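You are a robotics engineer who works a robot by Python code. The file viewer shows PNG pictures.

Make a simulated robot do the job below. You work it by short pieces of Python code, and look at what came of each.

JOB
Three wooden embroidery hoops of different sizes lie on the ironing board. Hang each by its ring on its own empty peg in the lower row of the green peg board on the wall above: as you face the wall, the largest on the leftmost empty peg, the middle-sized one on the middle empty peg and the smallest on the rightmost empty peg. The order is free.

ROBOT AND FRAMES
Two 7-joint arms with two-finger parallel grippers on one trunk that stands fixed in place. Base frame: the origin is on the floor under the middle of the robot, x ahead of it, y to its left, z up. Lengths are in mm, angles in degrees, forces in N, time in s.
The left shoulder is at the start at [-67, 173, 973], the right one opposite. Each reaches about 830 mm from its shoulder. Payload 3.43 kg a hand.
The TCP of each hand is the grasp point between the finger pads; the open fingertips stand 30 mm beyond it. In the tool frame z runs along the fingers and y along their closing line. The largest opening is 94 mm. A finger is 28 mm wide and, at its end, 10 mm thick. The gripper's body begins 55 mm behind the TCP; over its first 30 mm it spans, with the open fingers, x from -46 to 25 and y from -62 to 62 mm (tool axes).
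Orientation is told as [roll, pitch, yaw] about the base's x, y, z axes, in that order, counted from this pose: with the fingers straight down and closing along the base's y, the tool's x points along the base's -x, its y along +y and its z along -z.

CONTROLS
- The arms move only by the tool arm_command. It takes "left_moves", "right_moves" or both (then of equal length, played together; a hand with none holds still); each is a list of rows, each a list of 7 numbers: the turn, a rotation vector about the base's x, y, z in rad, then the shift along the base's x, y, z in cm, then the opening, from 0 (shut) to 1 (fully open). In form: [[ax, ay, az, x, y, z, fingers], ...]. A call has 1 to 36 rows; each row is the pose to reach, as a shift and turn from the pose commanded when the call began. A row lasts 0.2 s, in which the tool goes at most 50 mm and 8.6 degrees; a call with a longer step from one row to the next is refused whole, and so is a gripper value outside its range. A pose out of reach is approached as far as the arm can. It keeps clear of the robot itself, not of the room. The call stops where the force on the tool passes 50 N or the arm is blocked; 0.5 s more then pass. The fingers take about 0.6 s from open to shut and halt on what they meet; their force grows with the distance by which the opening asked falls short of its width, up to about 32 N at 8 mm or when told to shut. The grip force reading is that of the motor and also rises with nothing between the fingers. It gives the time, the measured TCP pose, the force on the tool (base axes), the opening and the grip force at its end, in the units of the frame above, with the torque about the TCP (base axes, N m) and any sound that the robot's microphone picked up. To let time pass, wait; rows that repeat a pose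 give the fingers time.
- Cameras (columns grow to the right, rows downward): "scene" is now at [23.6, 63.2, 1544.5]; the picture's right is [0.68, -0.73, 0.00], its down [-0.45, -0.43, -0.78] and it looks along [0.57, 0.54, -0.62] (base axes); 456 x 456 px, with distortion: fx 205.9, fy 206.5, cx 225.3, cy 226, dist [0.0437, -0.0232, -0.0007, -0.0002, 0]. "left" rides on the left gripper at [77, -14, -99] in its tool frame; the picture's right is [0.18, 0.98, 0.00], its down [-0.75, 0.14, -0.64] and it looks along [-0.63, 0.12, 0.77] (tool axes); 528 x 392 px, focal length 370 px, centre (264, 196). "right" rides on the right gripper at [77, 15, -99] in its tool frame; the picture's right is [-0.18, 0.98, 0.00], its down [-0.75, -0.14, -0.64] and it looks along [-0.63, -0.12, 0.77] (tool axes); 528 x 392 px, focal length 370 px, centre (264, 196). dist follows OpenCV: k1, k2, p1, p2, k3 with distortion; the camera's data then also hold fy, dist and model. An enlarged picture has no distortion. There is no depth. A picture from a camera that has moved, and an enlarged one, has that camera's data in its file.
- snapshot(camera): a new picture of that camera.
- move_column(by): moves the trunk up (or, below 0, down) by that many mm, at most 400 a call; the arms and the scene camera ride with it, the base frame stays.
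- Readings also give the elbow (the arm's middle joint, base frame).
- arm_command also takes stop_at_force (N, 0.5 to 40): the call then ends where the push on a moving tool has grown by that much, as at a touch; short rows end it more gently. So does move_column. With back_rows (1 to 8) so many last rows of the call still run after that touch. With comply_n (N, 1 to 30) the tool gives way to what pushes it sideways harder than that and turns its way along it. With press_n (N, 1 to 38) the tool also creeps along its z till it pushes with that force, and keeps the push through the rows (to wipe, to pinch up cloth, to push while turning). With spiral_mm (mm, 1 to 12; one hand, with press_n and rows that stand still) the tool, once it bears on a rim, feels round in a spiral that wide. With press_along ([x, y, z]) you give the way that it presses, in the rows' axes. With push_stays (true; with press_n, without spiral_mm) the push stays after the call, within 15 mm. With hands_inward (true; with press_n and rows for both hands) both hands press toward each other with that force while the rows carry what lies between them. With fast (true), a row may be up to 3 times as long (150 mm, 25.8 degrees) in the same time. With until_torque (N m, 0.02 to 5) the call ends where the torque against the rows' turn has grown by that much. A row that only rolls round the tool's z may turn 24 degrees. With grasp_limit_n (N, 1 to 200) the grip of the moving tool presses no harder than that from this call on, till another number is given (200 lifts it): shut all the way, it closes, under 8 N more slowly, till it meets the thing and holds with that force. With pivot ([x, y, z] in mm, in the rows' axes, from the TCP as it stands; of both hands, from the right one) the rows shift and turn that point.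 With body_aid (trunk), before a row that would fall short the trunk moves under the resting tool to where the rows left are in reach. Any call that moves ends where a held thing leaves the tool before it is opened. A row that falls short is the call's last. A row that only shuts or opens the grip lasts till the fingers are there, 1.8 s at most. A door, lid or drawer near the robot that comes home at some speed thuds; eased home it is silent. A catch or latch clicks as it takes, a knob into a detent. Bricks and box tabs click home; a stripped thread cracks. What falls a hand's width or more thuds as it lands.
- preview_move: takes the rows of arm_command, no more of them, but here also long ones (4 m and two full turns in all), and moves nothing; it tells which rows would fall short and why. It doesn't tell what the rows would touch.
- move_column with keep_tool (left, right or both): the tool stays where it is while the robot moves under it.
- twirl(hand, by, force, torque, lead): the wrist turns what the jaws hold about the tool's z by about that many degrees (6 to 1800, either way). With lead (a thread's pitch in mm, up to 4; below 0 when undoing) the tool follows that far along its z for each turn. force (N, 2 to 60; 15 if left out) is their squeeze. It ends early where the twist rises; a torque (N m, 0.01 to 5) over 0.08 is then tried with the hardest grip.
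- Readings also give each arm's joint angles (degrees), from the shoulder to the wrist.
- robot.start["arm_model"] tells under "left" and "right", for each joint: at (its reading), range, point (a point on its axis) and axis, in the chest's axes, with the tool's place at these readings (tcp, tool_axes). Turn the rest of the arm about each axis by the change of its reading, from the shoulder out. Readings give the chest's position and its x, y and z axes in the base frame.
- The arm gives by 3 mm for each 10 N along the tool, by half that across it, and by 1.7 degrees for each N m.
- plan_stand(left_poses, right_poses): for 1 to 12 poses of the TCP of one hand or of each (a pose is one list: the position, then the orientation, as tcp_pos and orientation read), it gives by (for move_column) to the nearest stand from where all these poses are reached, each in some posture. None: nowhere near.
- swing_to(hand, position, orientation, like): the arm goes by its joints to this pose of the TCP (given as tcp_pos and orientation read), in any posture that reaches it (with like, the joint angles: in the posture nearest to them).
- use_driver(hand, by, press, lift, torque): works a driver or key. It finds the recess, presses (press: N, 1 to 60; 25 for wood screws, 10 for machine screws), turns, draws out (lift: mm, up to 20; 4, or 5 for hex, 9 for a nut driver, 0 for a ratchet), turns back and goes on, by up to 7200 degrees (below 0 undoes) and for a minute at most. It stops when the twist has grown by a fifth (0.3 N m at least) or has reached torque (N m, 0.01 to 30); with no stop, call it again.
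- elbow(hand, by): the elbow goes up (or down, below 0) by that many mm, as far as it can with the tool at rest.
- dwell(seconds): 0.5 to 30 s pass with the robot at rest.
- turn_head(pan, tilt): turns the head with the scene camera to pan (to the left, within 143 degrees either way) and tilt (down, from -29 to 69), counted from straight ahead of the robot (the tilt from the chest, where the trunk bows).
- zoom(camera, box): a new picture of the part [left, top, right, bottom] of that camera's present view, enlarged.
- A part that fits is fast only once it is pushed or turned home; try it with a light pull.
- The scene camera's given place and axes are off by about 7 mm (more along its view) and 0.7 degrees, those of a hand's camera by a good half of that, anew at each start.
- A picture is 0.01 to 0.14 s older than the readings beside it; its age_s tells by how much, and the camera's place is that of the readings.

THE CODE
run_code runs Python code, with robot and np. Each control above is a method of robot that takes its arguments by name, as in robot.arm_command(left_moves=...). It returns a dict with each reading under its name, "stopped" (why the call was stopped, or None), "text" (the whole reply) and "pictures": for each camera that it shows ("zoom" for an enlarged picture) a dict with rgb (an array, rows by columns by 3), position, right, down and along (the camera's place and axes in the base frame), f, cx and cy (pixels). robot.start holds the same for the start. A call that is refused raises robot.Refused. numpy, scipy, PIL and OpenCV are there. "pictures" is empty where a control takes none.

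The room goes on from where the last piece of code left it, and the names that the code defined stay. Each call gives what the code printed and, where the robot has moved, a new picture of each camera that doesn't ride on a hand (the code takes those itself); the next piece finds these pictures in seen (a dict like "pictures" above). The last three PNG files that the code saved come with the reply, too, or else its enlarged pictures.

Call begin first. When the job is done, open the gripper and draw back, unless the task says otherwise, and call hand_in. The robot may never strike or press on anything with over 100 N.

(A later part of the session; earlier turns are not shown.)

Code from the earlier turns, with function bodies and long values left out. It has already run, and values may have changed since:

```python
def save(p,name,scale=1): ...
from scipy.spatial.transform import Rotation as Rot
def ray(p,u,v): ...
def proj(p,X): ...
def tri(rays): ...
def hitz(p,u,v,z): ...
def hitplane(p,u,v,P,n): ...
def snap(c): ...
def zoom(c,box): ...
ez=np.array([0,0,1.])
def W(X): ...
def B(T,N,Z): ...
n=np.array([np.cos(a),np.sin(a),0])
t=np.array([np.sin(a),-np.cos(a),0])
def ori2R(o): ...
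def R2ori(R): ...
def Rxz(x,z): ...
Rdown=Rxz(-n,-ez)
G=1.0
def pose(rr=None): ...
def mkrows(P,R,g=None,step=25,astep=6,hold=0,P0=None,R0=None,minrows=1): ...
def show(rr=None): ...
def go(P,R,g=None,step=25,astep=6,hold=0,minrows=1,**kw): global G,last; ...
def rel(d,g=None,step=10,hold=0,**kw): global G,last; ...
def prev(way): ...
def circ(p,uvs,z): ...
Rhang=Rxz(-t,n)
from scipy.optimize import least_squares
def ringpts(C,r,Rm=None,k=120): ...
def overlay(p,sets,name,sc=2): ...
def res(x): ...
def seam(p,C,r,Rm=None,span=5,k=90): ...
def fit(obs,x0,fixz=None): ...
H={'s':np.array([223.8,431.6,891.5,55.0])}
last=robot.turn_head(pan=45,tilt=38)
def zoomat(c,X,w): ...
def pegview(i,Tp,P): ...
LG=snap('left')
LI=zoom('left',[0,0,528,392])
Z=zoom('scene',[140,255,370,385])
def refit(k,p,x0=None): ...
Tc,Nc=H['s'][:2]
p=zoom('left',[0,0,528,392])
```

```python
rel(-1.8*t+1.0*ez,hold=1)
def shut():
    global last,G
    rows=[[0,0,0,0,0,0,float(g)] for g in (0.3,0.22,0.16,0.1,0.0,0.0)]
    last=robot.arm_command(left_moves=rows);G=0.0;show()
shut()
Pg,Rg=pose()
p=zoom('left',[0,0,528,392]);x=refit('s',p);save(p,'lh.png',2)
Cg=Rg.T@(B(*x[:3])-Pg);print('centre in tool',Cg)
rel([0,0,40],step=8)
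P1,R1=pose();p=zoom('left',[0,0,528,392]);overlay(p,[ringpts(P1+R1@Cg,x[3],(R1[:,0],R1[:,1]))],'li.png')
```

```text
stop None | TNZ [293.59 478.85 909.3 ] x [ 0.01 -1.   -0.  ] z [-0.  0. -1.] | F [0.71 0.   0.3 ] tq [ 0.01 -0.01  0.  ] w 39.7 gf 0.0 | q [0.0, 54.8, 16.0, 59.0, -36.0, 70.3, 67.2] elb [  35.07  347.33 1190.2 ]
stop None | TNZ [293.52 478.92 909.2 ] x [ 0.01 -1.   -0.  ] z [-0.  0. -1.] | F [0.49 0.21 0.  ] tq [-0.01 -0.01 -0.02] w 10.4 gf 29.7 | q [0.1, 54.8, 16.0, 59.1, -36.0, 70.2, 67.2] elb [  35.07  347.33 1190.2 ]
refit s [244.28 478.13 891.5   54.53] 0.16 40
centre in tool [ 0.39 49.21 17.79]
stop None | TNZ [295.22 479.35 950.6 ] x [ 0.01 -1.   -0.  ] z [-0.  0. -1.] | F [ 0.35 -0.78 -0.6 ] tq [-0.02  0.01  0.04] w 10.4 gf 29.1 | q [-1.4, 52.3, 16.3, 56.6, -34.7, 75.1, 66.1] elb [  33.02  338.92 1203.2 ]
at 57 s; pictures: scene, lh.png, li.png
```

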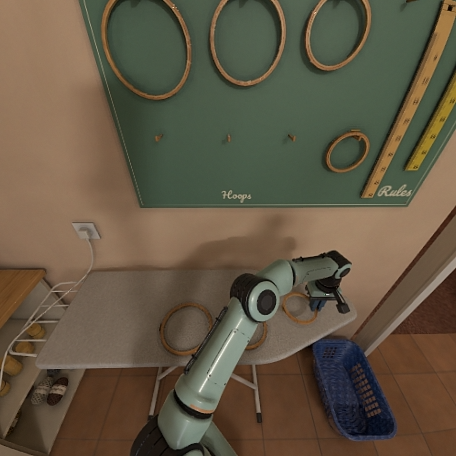

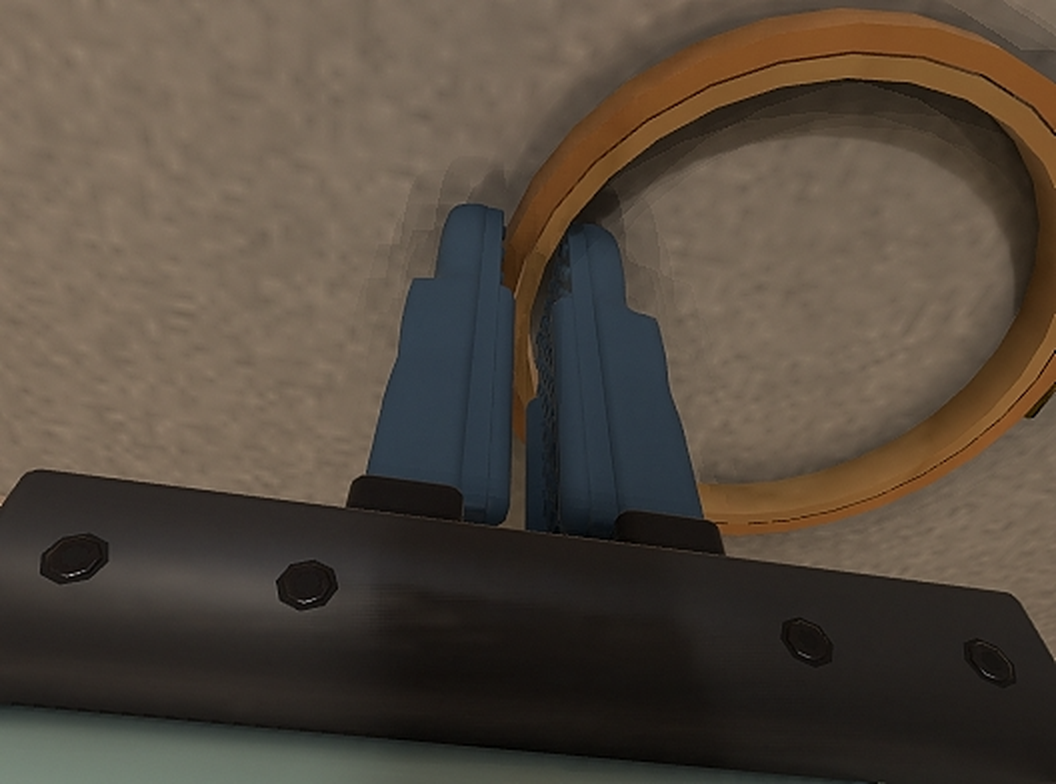

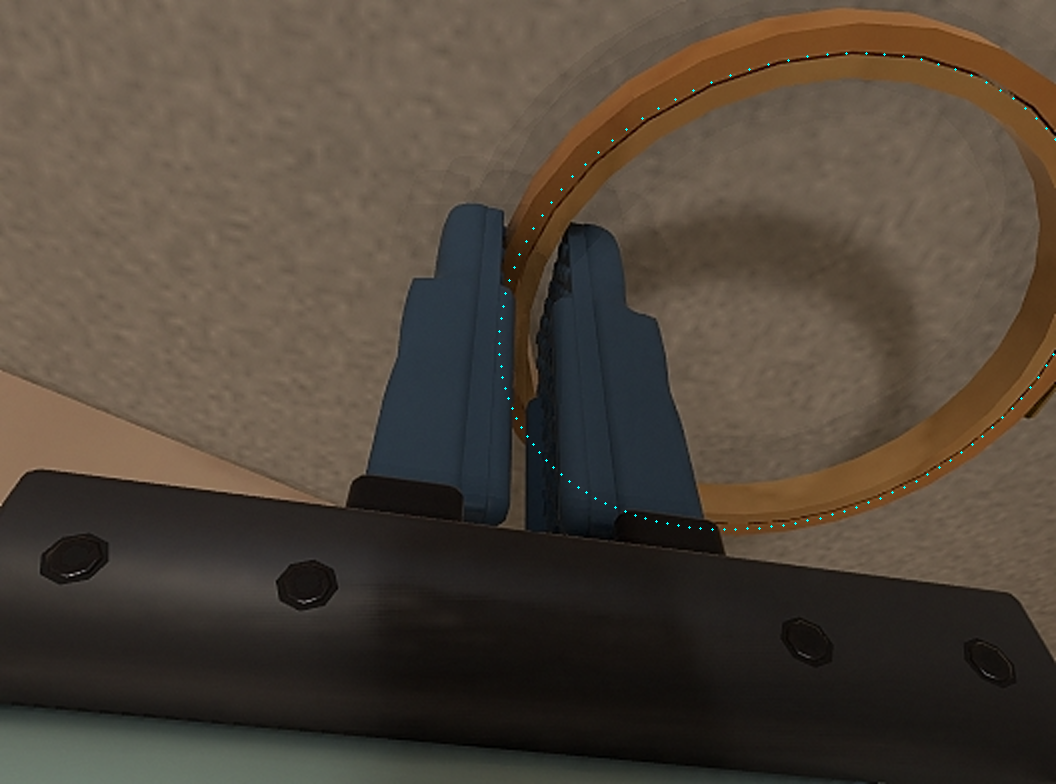

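```python
def inhand(r0,c0=None,tilt0=(0,0),name='ih.png'):
    P,R=pose();p=zoom('left',[0,0,528,392]);p2=zoom('left',[248,20,528,290])
    x=np.array([0,r0-0.5,18.5,*tilt0] if c0 is None else [*c0,*tilt0],float)
    def frame(x):
        Rr=R@Rot.from_rotvec([np.radians(x[3]),np.radians(x[4]),0]).as_matrix();return P+R@x[:3],Rr
    for it in range(3):
        C,Rr=frame(x);obs=[(q,seam(q,C,r0,(Rr[:,0],Rr[:,1]),k=180)) for q in (p,p2)]
        def res(x):
            C,Rr=frame(x);o=[]
            for q,uv in obs:
                for u,v in uv:o.append(np.linalg.norm(hitplane(q,u,v,C,Rr[:,2])-C)-r0)
            g=R.T@(C-r0*Rr[:,1]-P)
            return o+[0.5*(g[1]+0.7),0.3*(g[2]-18.5)]
        s=least_squares(res,x,loss='soft_l1',f_scale=0.3);x=s.x
    C,Rr=frame(x);overlay(p,[ringpts(C,r0,(Rr[:,0],Rr[:,1]))],name)
    print('in hand',x,'sd',np.std(s.fun).round(2),len(s.fun),'grip pt',R.T@(C-r0*Rr[:,1]-P),'top',R.T@(C+r0*Rr[:,1]-P));return x
xs=inhand(54.7)
```

```text
in hand [-0.11 51.57 20.18  0.01  0.09] sd 0.18 136 grip pt [-0.11 -3.13 20.17] top [ -0.11 106.27  20.19]
at 57 s; pictures: ih.png
```

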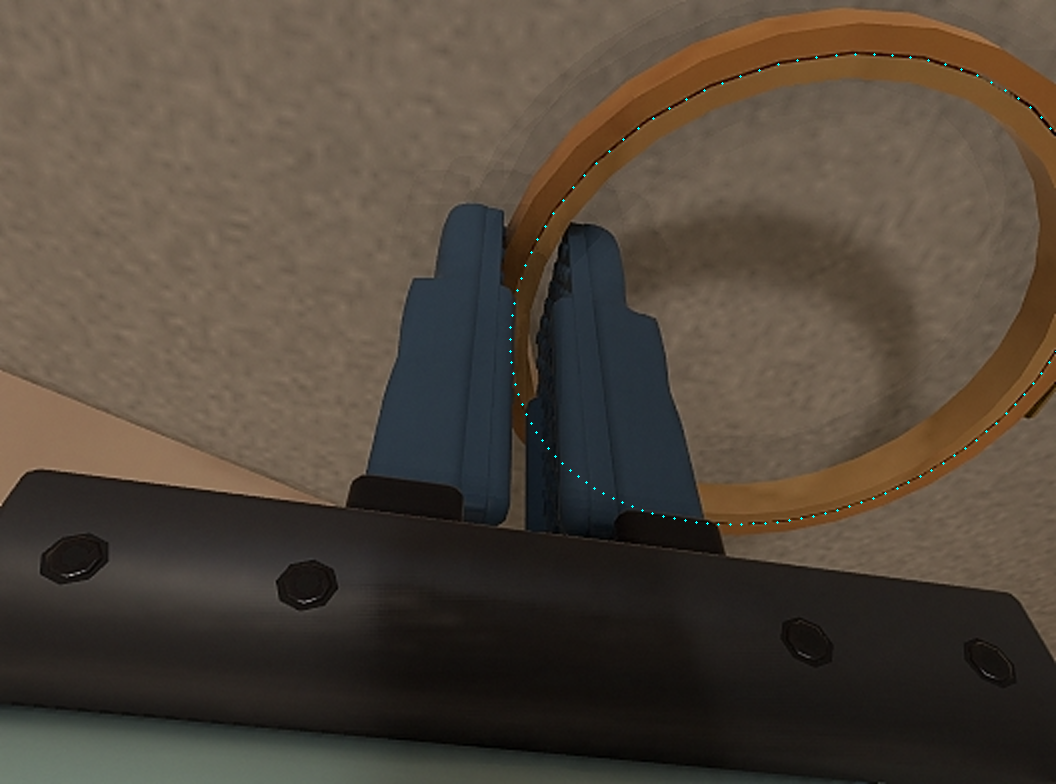

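```python
go(B(250,440,1100),Rdown,step=20)
prev([(B(165,490,1330),Rhang),(B(160.5,590,1389),Rhang),(B(160.5,669,1389),Rhang),(B(160.5,669,1355),Rhang)])
go(B(165,490,1330),Rhang,step=15,astep=4)
go(B(160.5,595,1389),Rhang,step=15)
xs=inhand(54.7,xs[:3])
save(zoomat('scene',B(160,660,1440),130),'zs.png',2)
```

```text
stop None | TNZ [ 249.82  440.88 1100.2 ] x [-0.01 -1.    0.01] z [ 0.   -0.01 -1.  ] | F [ 0.42 -0.14  0.5 ] tq [-0.01 -0.01 -0.01] w 10.4 gf 29.7 | q [-5.4, 34.6, 17.6, 62.1, -29.9, 88.1, 66.3] elb [ -15.13  306.46 1284.3 ]
every row is in reach
stop None | TNZ [ 164.76  488.89 1329.8 ] x [-1.  0.  0.] z [0. 1. 0.] | F [-0.92 -0.64 -0.9 ] tq [-0.05 -0.04 -0.01] w 10.4 gf 29.4 | q [-24.5, 7.3, 6.1, 102.8, -112.8, 80.9, 12.5] elb [-127.56  222.6  1362.1 ]
stop None | TNZ [ 160.94  594.68 1389.6 ] x [-1.  0.  0.] z [-0.  1. -0.] | F [ 0.42  0.28 -0.7 ] tq [ 0.01  0.02 -0.03] w 10.4 gf 29.7 | q [-17.6, 13.5, 2.0, 77.8, -110.2, 63.7, -1.6] elb [-102.39  244.38 1348.2 ]
in hand [26.27 52.44 30.32 13.57 40.21] sd 0.11 11 grip pt [21.93 -0.8  18.52] top [ 30.61 105.68  42.12]
at 68 s; pictures: scene, ih.png, zs.png
```

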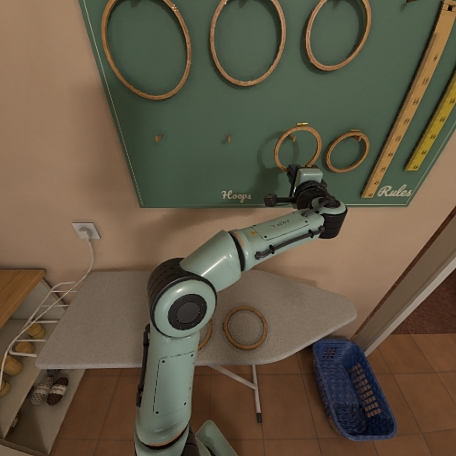

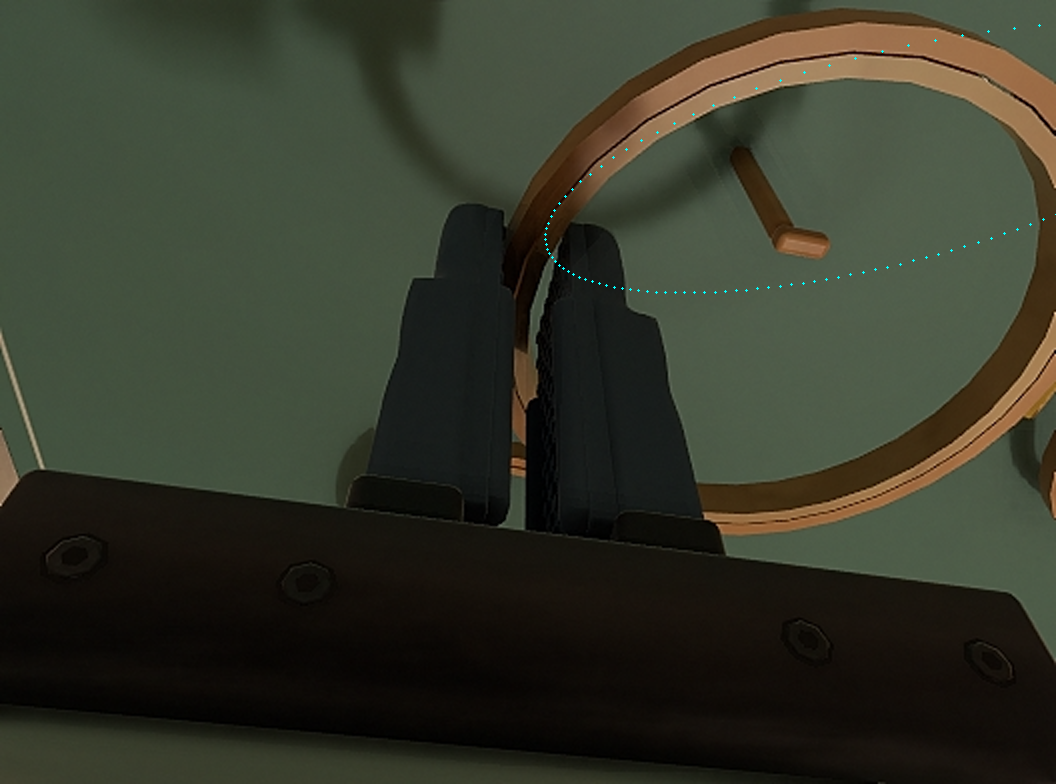

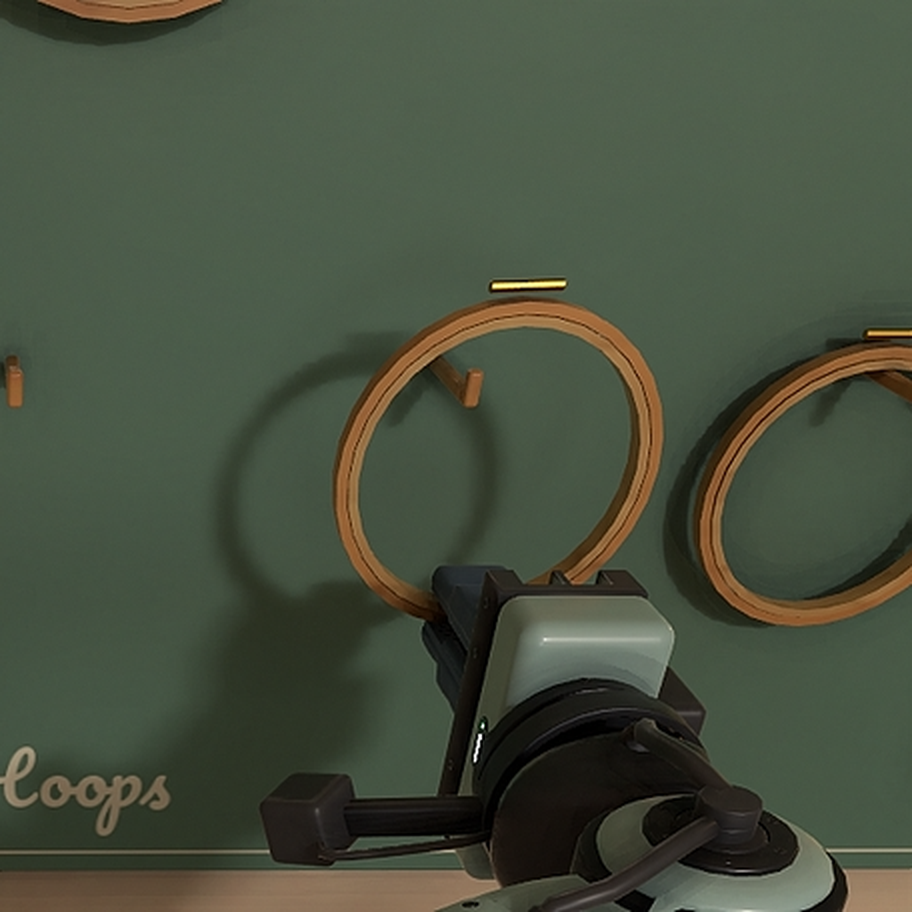

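```python
xs=np.array([-0.11,51.57,20.18,0,0])
go(B(160.5,668,1389),Rhang,step=5,stop_at_force=4)
p=snap('left');P,R=pose();overlay(p,[ringpts(P+R@xs[:3],54.7,(R[:,0],R[:,1])),np.array([B(160.5,N_,1456.5) for N_ in range(666,720,3)])],'ih.png')
save(zoomat('scene',B(160,680,1440),100),'zs.png',2)
```

```text
stop None | TNZ [ 161.5   668.64 1387.1 ] x [-1.  0.  0.] z [0. 1. 0.] | F [-0.14  0.71  0.3 ] tq [-0.01  0.01  0.  ] w 10.3 gf 29.7 | q [-11.2, 22.2, -0.2, 61.3, -106.3, 53.3, -7.2] elb [ -65.2   275.91 1324.3 ]
at 72 s; pictures: scene, ih.png, zs.png
```

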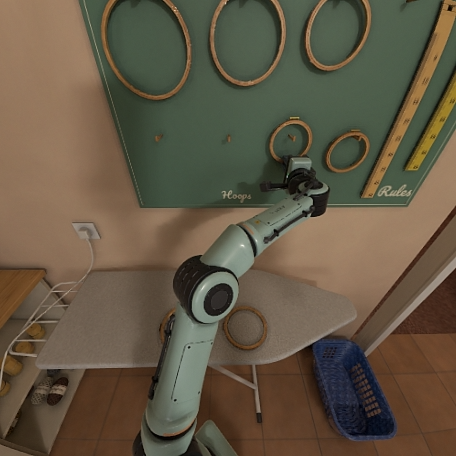

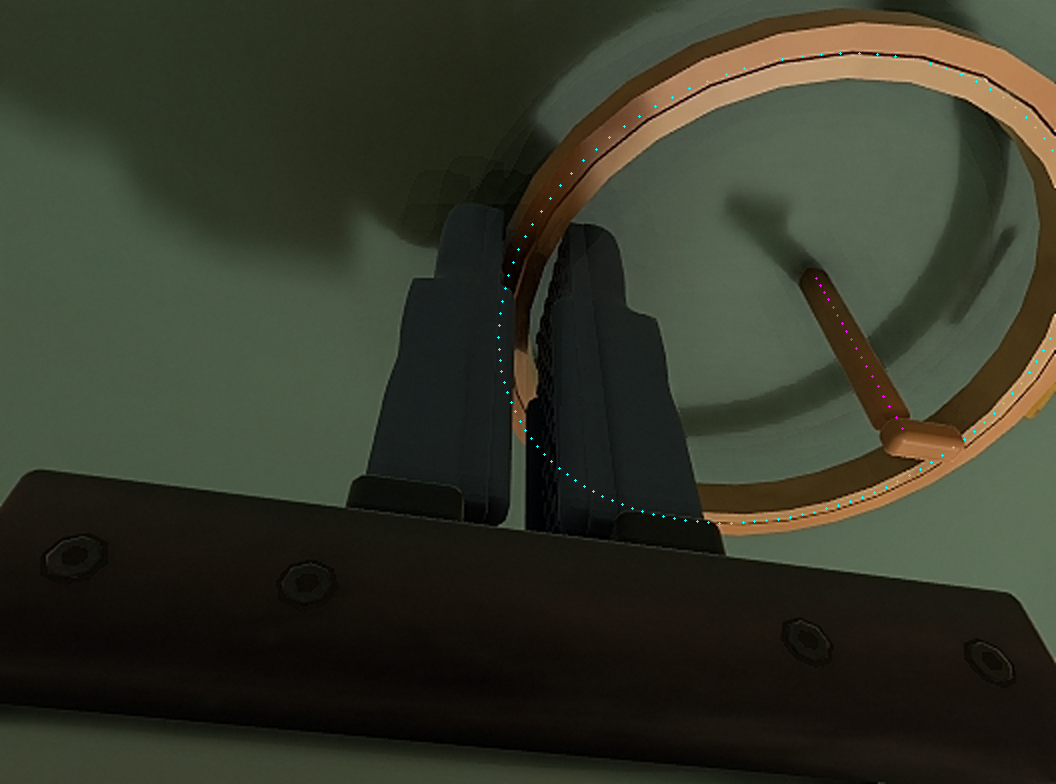

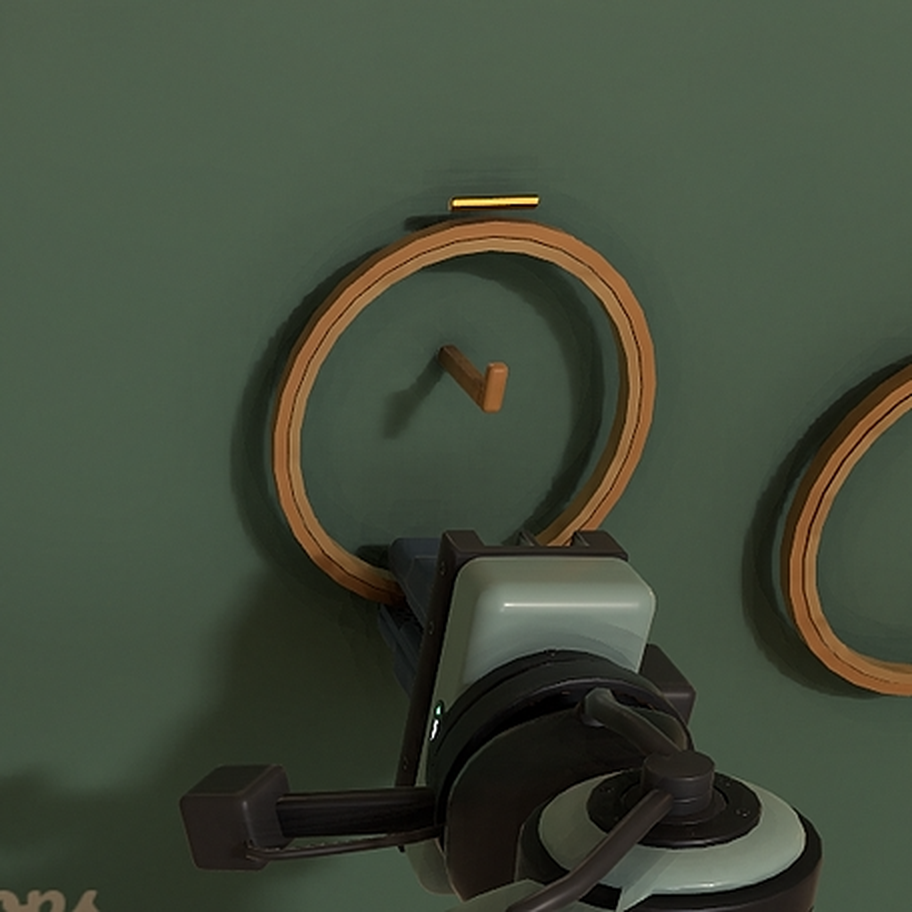

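```python
go(B(160.5,668.5,1368),Rhang,step=4,stop_at_force=4)
rel([0,0,-20],step=1.0,stop_at_force=2.5)
last=robot.dwell(seconds=0.6);show()
save(snap('left'),'ih.png',2)
save(zoomat('scene',B(160,680,1420),90),'zs.png',2)
```

```text
stop None | TNZ [ 159.03  667.72 1368.7 ] x [-1.  0.  0.] z [0. 1. 0.] | F [-0.78  0.07 -0.5 ] tq [-0.05 -0.01 -0.03] w 10.3 gf 29.6 | q [-10.8, 21.1, -1.0, 66.3, -109.0, 53.3, -2.1] elb [ -69.37  276.41 1327.9 ]
stop stopped in row 17 (left hand): the force on the tool changed by as much as was asked; the commanded pose now lies on the row's line, as far along as the tool got | TNZ [ 158.46  668.43 1354.9 ] x [-1.  0.  0.] z [0. 1. 0.] | F [0.35 0.35 0.6 ] tq [ 0.06 -0.01  0.02] w 10.3 gf 29.0 | q [-10.6, 20.8, -1.6, 69.3, -110.9, 53.5, 1.5] elb [ -73.82  276.62 1325.6 ]
stop None | TNZ [ 158.53  668.5  1354.9 ] x [-1.  0.  0.] z [0. 1. 0.] | F [0.07 0.21 0.  ] tq [ 0.02 -0.01  0.01] w 10.3 gf 30.0 | q [-10.5, 20.8, -1.6, 69.3, -110.9, 53.5, 1.5] elb [ -73.82  276.62 1325.6 ]
at 78 s; pictures: scene, ih.png, zs.png
```

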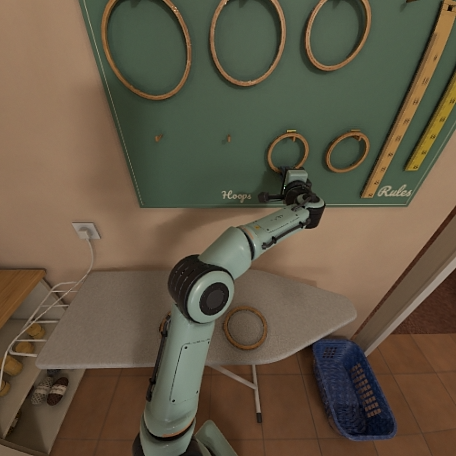

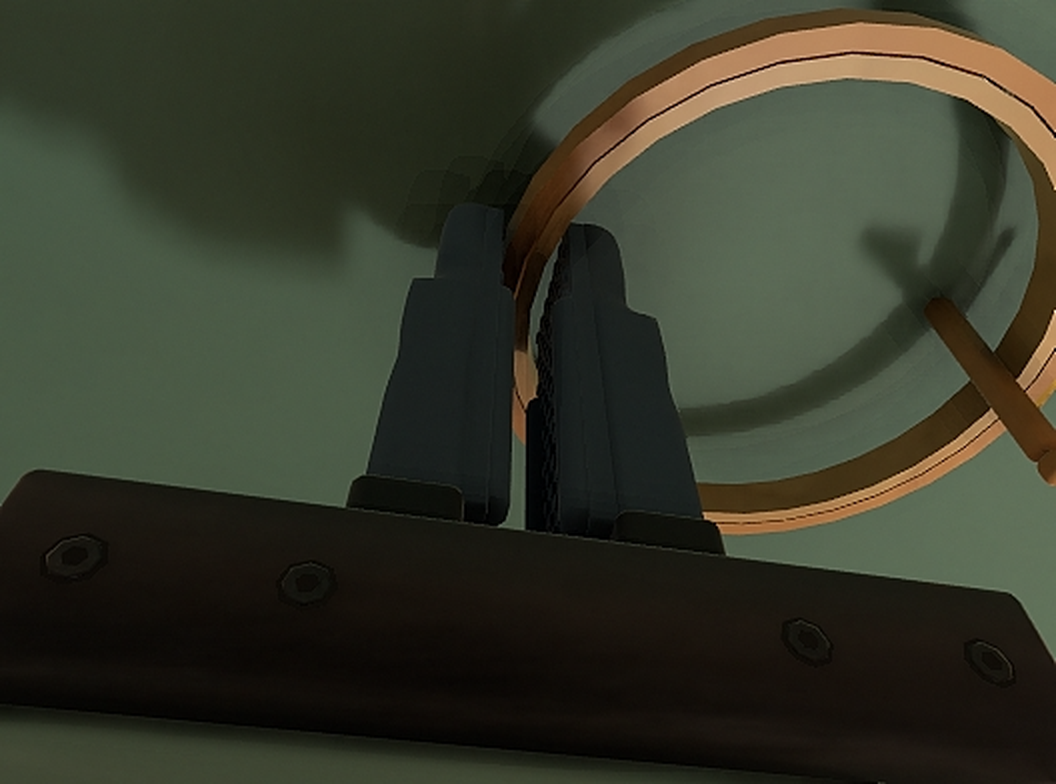

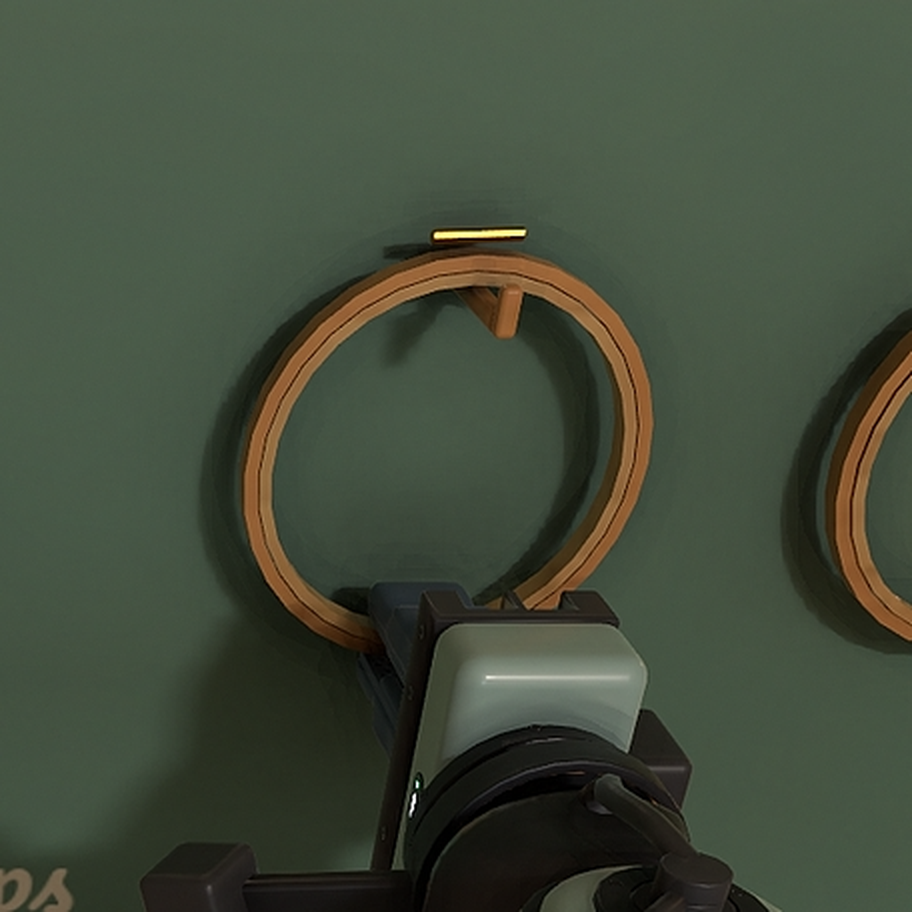

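```python
def release():
    global last,G
    rows=[[0,0,0,0,0,0,float(g)] for g in (0.08,0.14,0.2,0.27,0.34,0.34,0.34)]
    last=robot.arm_command(left_moves=rows);G=0.34;show()
release()
save(snap('left'),'ih.png',2)
rel(-25*n,step=4)
rel(-90*n,step=15)
save(zoomat('scene',B(160,680,1420),110),'zs.png',2)
save(snap('left'),'ih2.png',2)
```

```text
stop None | TNZ [ 158.53  668.5  1355.  ] x [-1.    0.   -0.01] z [ 0.  1. -0.] | F [-0.64 -0.49  0.3 ] tq [-0.02  0.01 -0.03] w 31.7 gf 0.0 | q [-10.5, 20.9, -1.5, 69.0, -110.3, 53.5, 1.2] elb [ -73.82  276.62 1325.6 ]
stop None | TNZ [ 159.88  644.1  1354.6 ] x [-1.    0.   -0.01] z [ 0.  1. -0.] | F [-0.28 -0.28  0.3 ] tq [0.02 0.02 0.05] w 31.7 gf 0.1 | q [-12.8, 17.8, -1.0, 75.0, -111.6, 56.9, 3.3] elb [ -85.28  266.58 1336.6 ]
stop None | TNZ [ 160.16  553.59 1355.2 ] x [-1.    0.   -0.01] z [ 0.  1. -0.] | F [ 0.57 -0.57  0.1 ] tq [ 0.04 -0.04  0.  ] w 31.7 gf 0.2 | q [-20.4, 9.6, 2.4, 91.3, -112.7, 70.2, 7.1] elb [-118.72  236.1  1354.9 ]
at 83 s; pictures: scene, ih.png, zs.png, ih2.png
```

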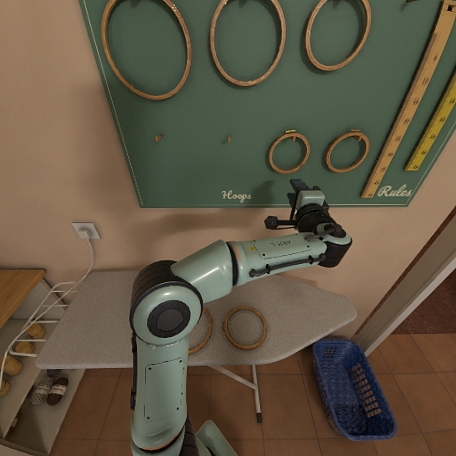

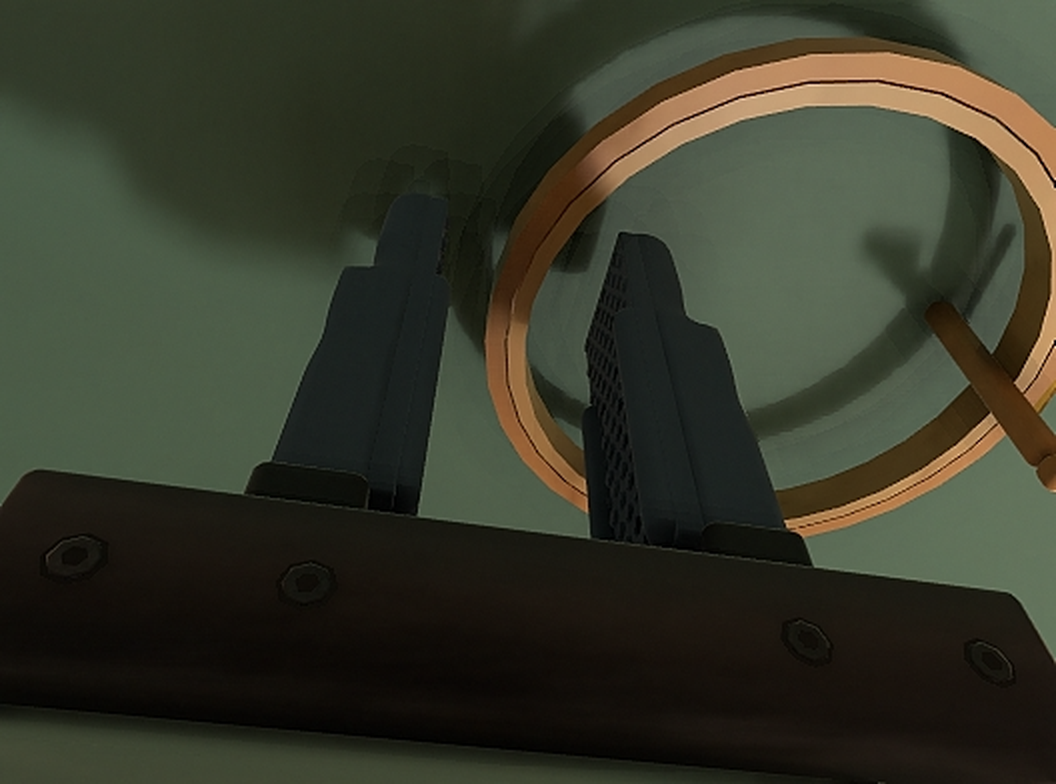

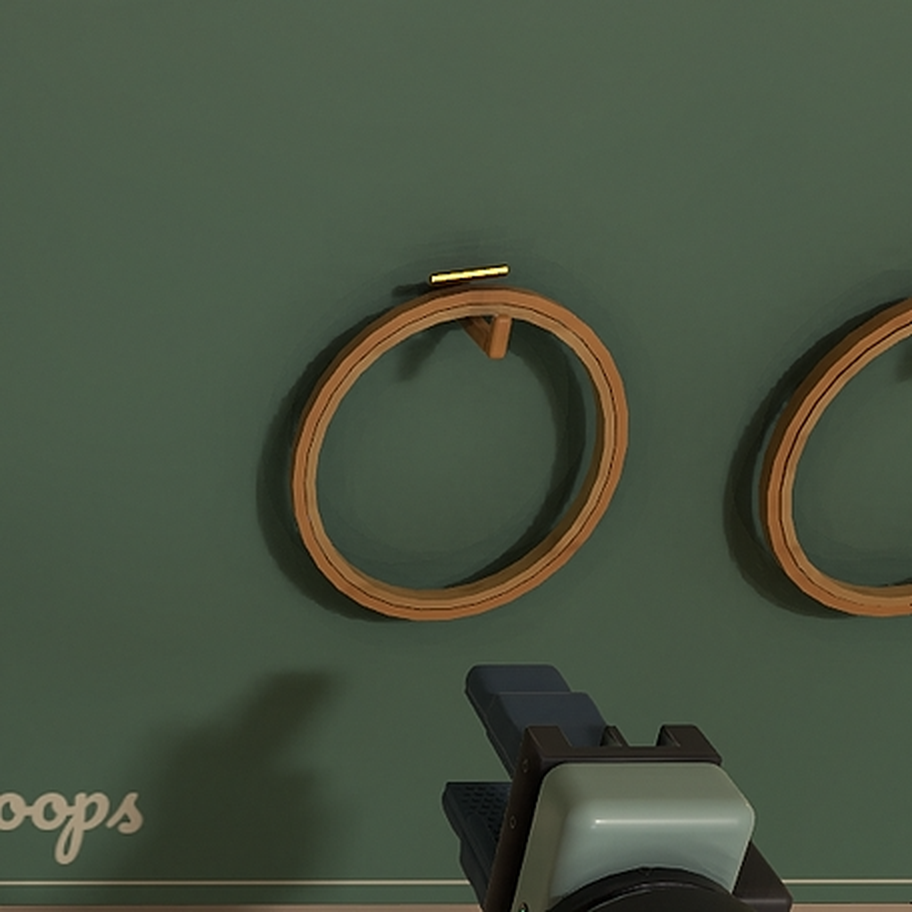

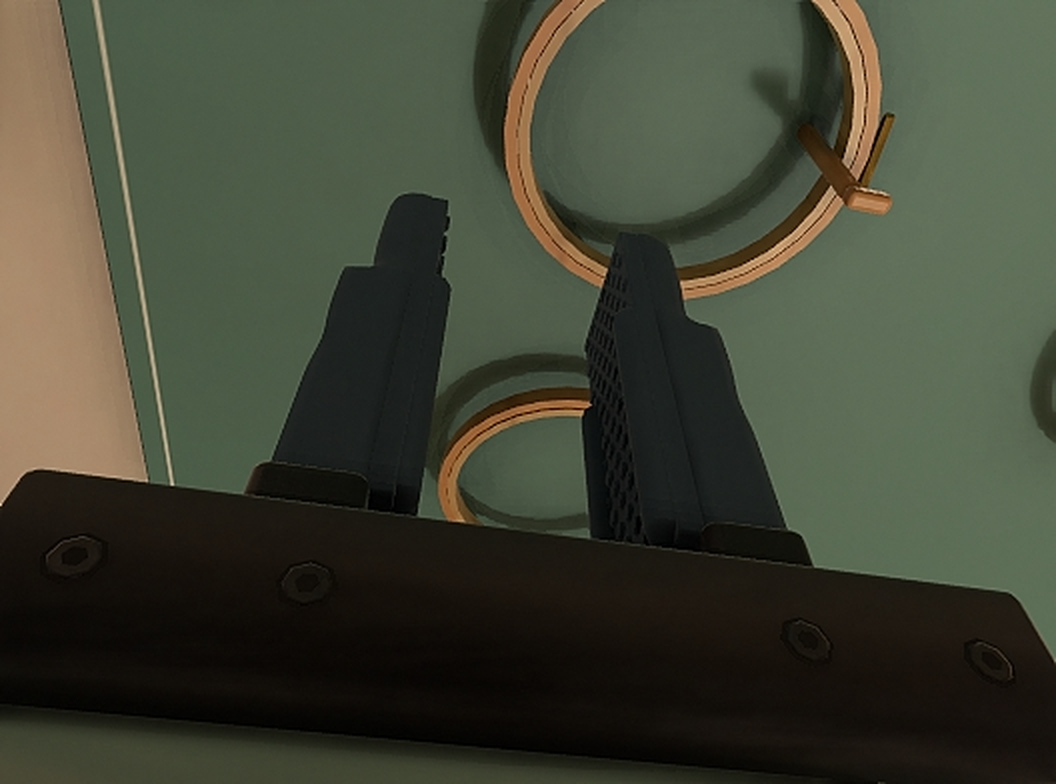

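```python
go(B(140,490,1320),Rhang,0.42)
Tc,Nc=H['m'][:2]
go(B(Tc+60,Nc,1080),Rdown,0.42,astep=5)
go(B(Tc+70,Nc,975),Rdown,0.42,step=20)
p=zoom('left',[0,0,528,392]);x=refit('m',p)
go(B(Tc+70,Nc,932),Rdown,0.42,step=10)
p=zoom('left',[0,0,528,392]);x=refit('m',p);overlay(p,[ringpts(B(*H['m'][:3]),70)],'lg.png')
```

```text
stop None | TNZ [ 139.09  489.39 1320.9 ] x [-1.   -0.01  0.  ] z [-0.01  1.   -0.  ] | F [ 0.28  0.42 -0.5 ] tq [-0.01 -0.    0.  ] w 40.1 gf 0.1 | q [-23.8, 3.3, 5.0, 108.3, -113.0, 80.1, 14.5] elb [-150.9   217.93 1363.8 ]
stop None | TNZ [ 103.87  429.85 1079.1 ] x [-0. -1.  0.] z [-0. -0. -1.] | F [-0.14 -0.57 -0.4 ] tq [-0.04 -0.01  0.02] w 40.1 gf 0.1 | q [-4.1, 9.5, 1.1, 97.7, -21.7, 71.5, 56.2] elb [-132.09  253.14 1348.3 ]
stop None | TNZ [113.7  428.79 974.2 ] x [-0. -1.  0.] z [-0. -0. -1.] | F [ 0.35 -0.49  0.4 ] tq [ 0.01 -0.02 -0.02] w 40.1 gf 0.1 | q [-2.0, 17.4, -1.4, 107.1, -24.6, 53.9, 59.3] elb [-100.48  283.62 1330.3 ]
refit m [ 44.37 430.34 891.5   69.65] 0.19 39
stop None | TNZ [113.99 428.37 933.3 ] x [-0. -1.  0.] z [-0. -0. -1.] | F [1.06 0.78 0.  ] tq [-0.01  0.01  0.02] w 40.1 gf 0.0 | q [-1.0, 21.4, -2.7, 109.4, -26.2, 47.3, 60.4] elb [ -87.47  296.07 1319.8 ]
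refit m [ 43.83 430.2  891.5   69.72] 0.15 36
at 93 s; pictures: scene, lg.png
```

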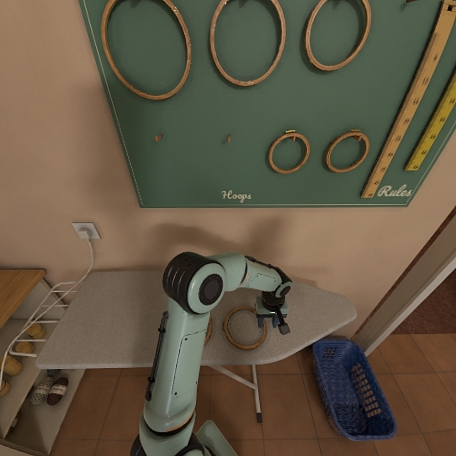

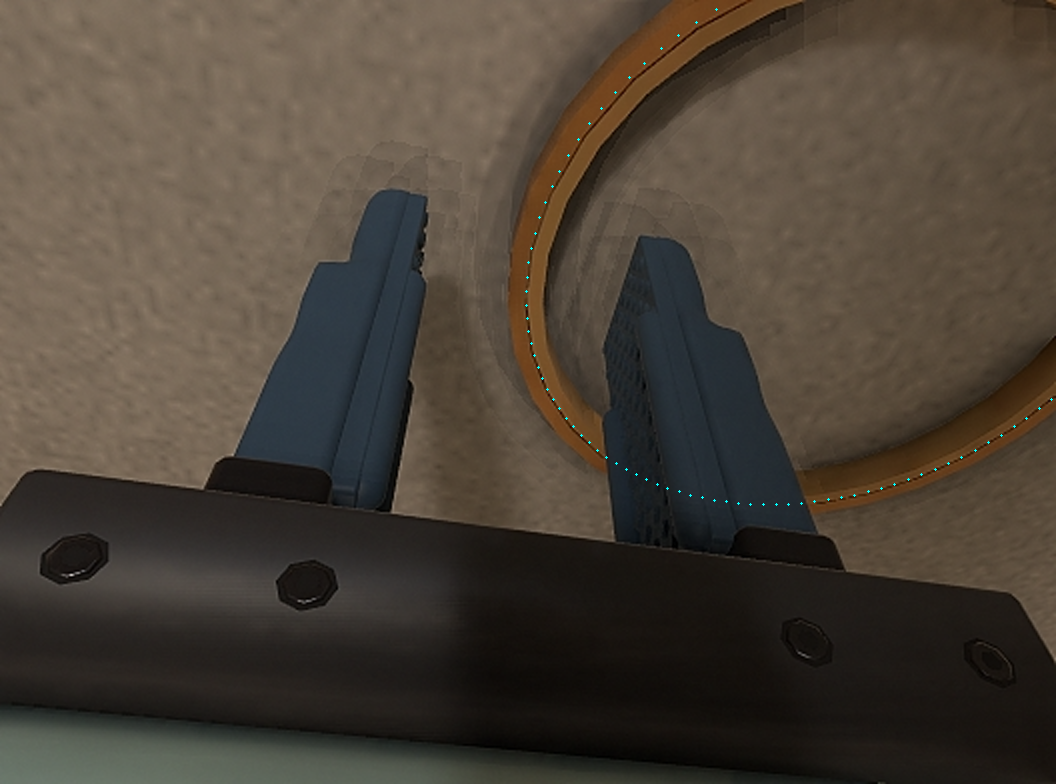

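```python
go(B(111.5,429.5,916),Rdown,0.42,step=4,stop_at_force=3)
rel([0,0,-12],step=1.0,stop_at_force=3)
p=zoom('left',[0,0,528,392]);x=refit('m',p);save(p,'lh.png',2)
if x is not None and pose()[0][2]<911.5:
    rel([0,0,0.8],hold=1)
    shut()
    rel([0,0,40],step=8)
    xm=inhand(69.7,[0,67,20])
```

```text
stop None | TNZ [111.44 429.92 915.7 ] x [ 0.01 -1.   -0.01] z [-0.    0.01 -1.  ] | F [ 0.57  0.85 -0.2 ] tq [-0.01 -0.01  0.03] w 40.1 gf 0.0 | q [-0.8, 23.1, -3.7, 110.6, -27.4, 43.9, 61.7] elb [ -84.71  304.9  1310.1 ]
stop stopped in row 9 (left hand): the force on the tool changed by as much as was asked; the commanded pose now lies on the row's line, as far along as the tool got | TNZ [111.44 429.92 909.5 ] x [ 0.01 -1.   -0.01] z [-0.    0.01 -1.  ] | F [ 0.14  0.   -0.4 ] tq [-0.01  0.01  0.  ] w 39.5 gf 0.1 | q [-0.7, 23.8, -3.9, 110.8, -27.7, 43.0, 61.8] elb [ -75.17  301.3  1310.9 ]
refit m [ 45.99 429.83 891.5   68.78] 0.16 33
stop None | TNZ [111.37 429.43 909.5 ] x [ 0.01 -1.   -0.01] z [-0.    0.01 -1.  ] | F [-0.42 -0.14 -0.3 ] tq [ 0.02 -0.01 -0.01] w 39.9 gf 0.1 | q [-0.7, 23.7, -3.9, 110.8, -27.7, 43.1, 61.9] elb [ -79.62  301.79 1309.5 ]
stop None | TNZ [111.44 429.36 909.6 ] x [ 0.01 -1.   -0.01] z [-0.    0.01 -1.  ] | F [ 0.   -0.42  0.  ] tq [ 0.04  0.01 -0.01] w 10.6 gf 29.4 | q [-0.7, 23.7, -3.9, 110.8, -27.7, 43.1, 61.9] elb [ -79.62  301.79 1309.5 ]
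stop None | TNZ [112.92 430.13 950.1 ] x [ 0.01 -1.   -0.01] z [ 0.    0.01 -1.  ] | F [ 0.57  0.42 -0.9 ] tq [ 0.   -0.01  0.  ] w 10.6 gf 29.4 | q [-1.9, 19.4, -2.9, 109.0, -25.8, 49.4, 60.5] elb [ -91.    288.57 1325.1 ]
in hand [ 0.87 66.87 19.49  0.21  0.69] sd 0.21 75 grip pt [ 0.87 -2.83 19.23] top [  0.87 136.57  19.75]
at 101 s; pictures: scene, lh.png, ih.png
```

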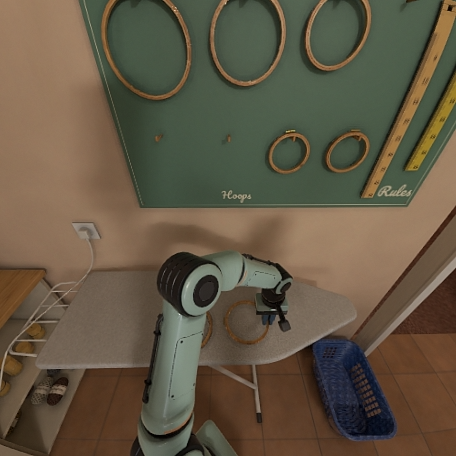

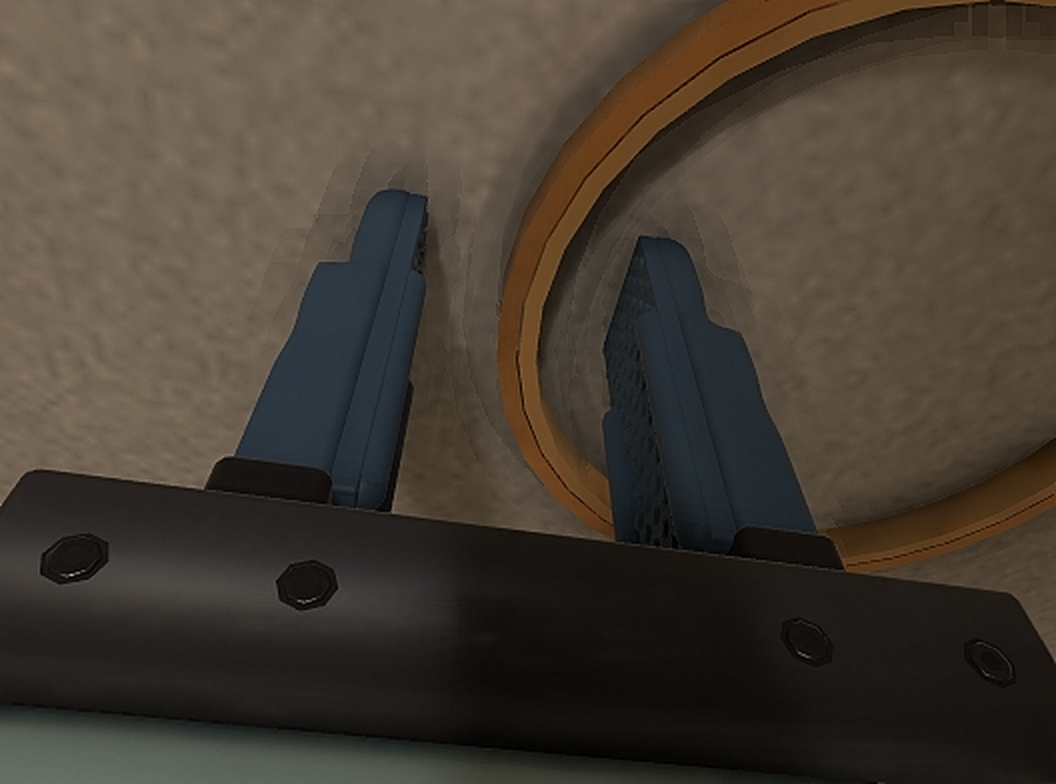

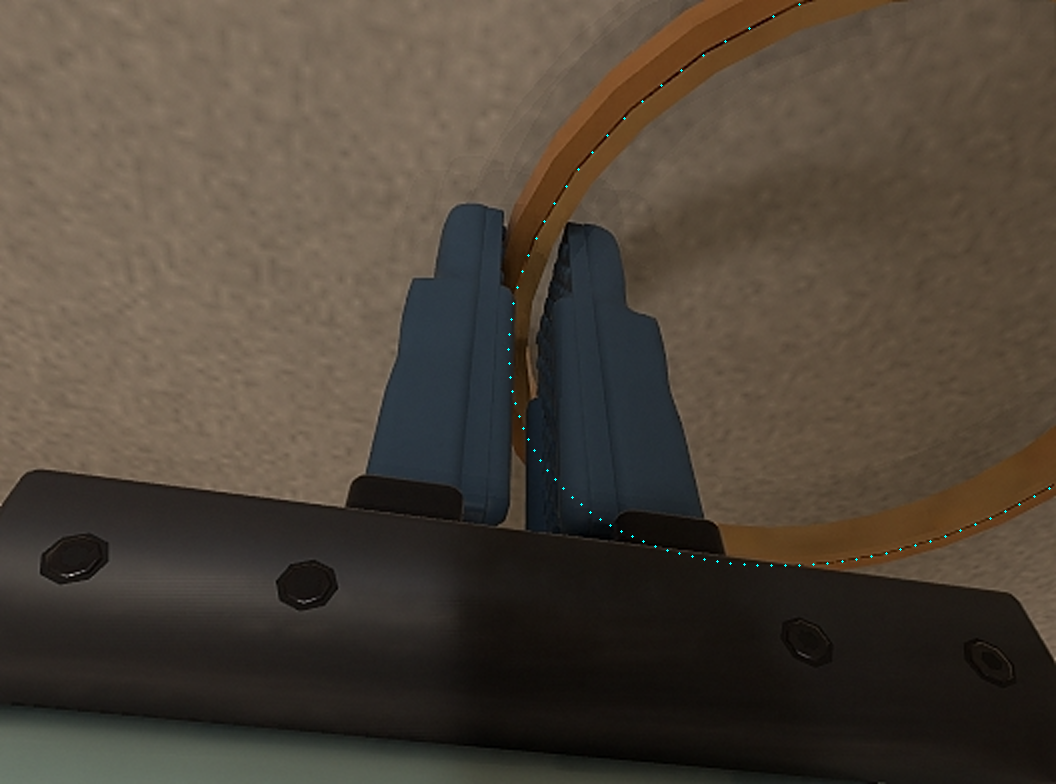

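```python
go(B(100,435,1090),Rdown,step=20)
prev([(B(-10,490,1300),Rhang),(B(-18,595,1355),Rhang),(B(-18,669,1355),Rhang),(B(-18,669,1320),Rhang)])
go(B(-10,490,1300),Rhang,step=15,astep=4)
go(B(-18,600,1355),Rhang,step=15)
p=snap('left');P,R=pose();overlay(p,[ringpts(P+R@xm[:3],69.7,(R[:,0],R[:,1])),np.array([B(-18,N_,1456.5) for N_ in range(666,720,3)])],'ih.png')
z=zoomat('scene',B(-18,660,1430),130);overlay(z,[ringpts(P+R@(xm[:3]+[0,2.2,0]),69.7,(R[:,0],R[:,1])),np.array([B(-18,N_,1456.5) for N_ in range(666,720,3)])],'zs.png')
```

```text
stop None | TNZ [  98.15  433.74 1089.1 ] x [ 0. -1. -0.] z [ 0.  0. -1.] | F [ 0.28  0.42 -0.4 ] tq [ 0.01 -0.01  0.  ] w 10.6 gf 28.9 | q [-4.9, 8.9, -0.3, 96.0, -21.1, 73.2, 54.6] elb [-134.85  252.08 1347.9 ]
every row is in reach
stop None | TNZ [ -10.39  490.94 1301.7 ] x [-1. -0.  0.] z [-0.  1.  0.] | F [ 1.06 -0.07  0.2 ] tq [ 0.   -0.01 -0.04] w 10.6 gf 29.4 | q [-13.7, -21.9, 1.2, 130.0, -118.2, 66.4, 17.4] elb [-272.31  148.85 1350.  ]
stop None | TNZ [ -16.19  600.69 1353.7 ] x [-1. -0.  0.] z [-0.  1. -0.] | F [-0.    0.14  0.2 ] tq [-0.01  0.01  0.01] w 10.6 gf 29.0 | q [-9.8, -12.1, -8.2, 106.1, -118.8, 48.7, 10.0] elb [-228.25  185.69 1358.1 ]
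at 112 s; pictures: scene, ih.png, zs.png
```

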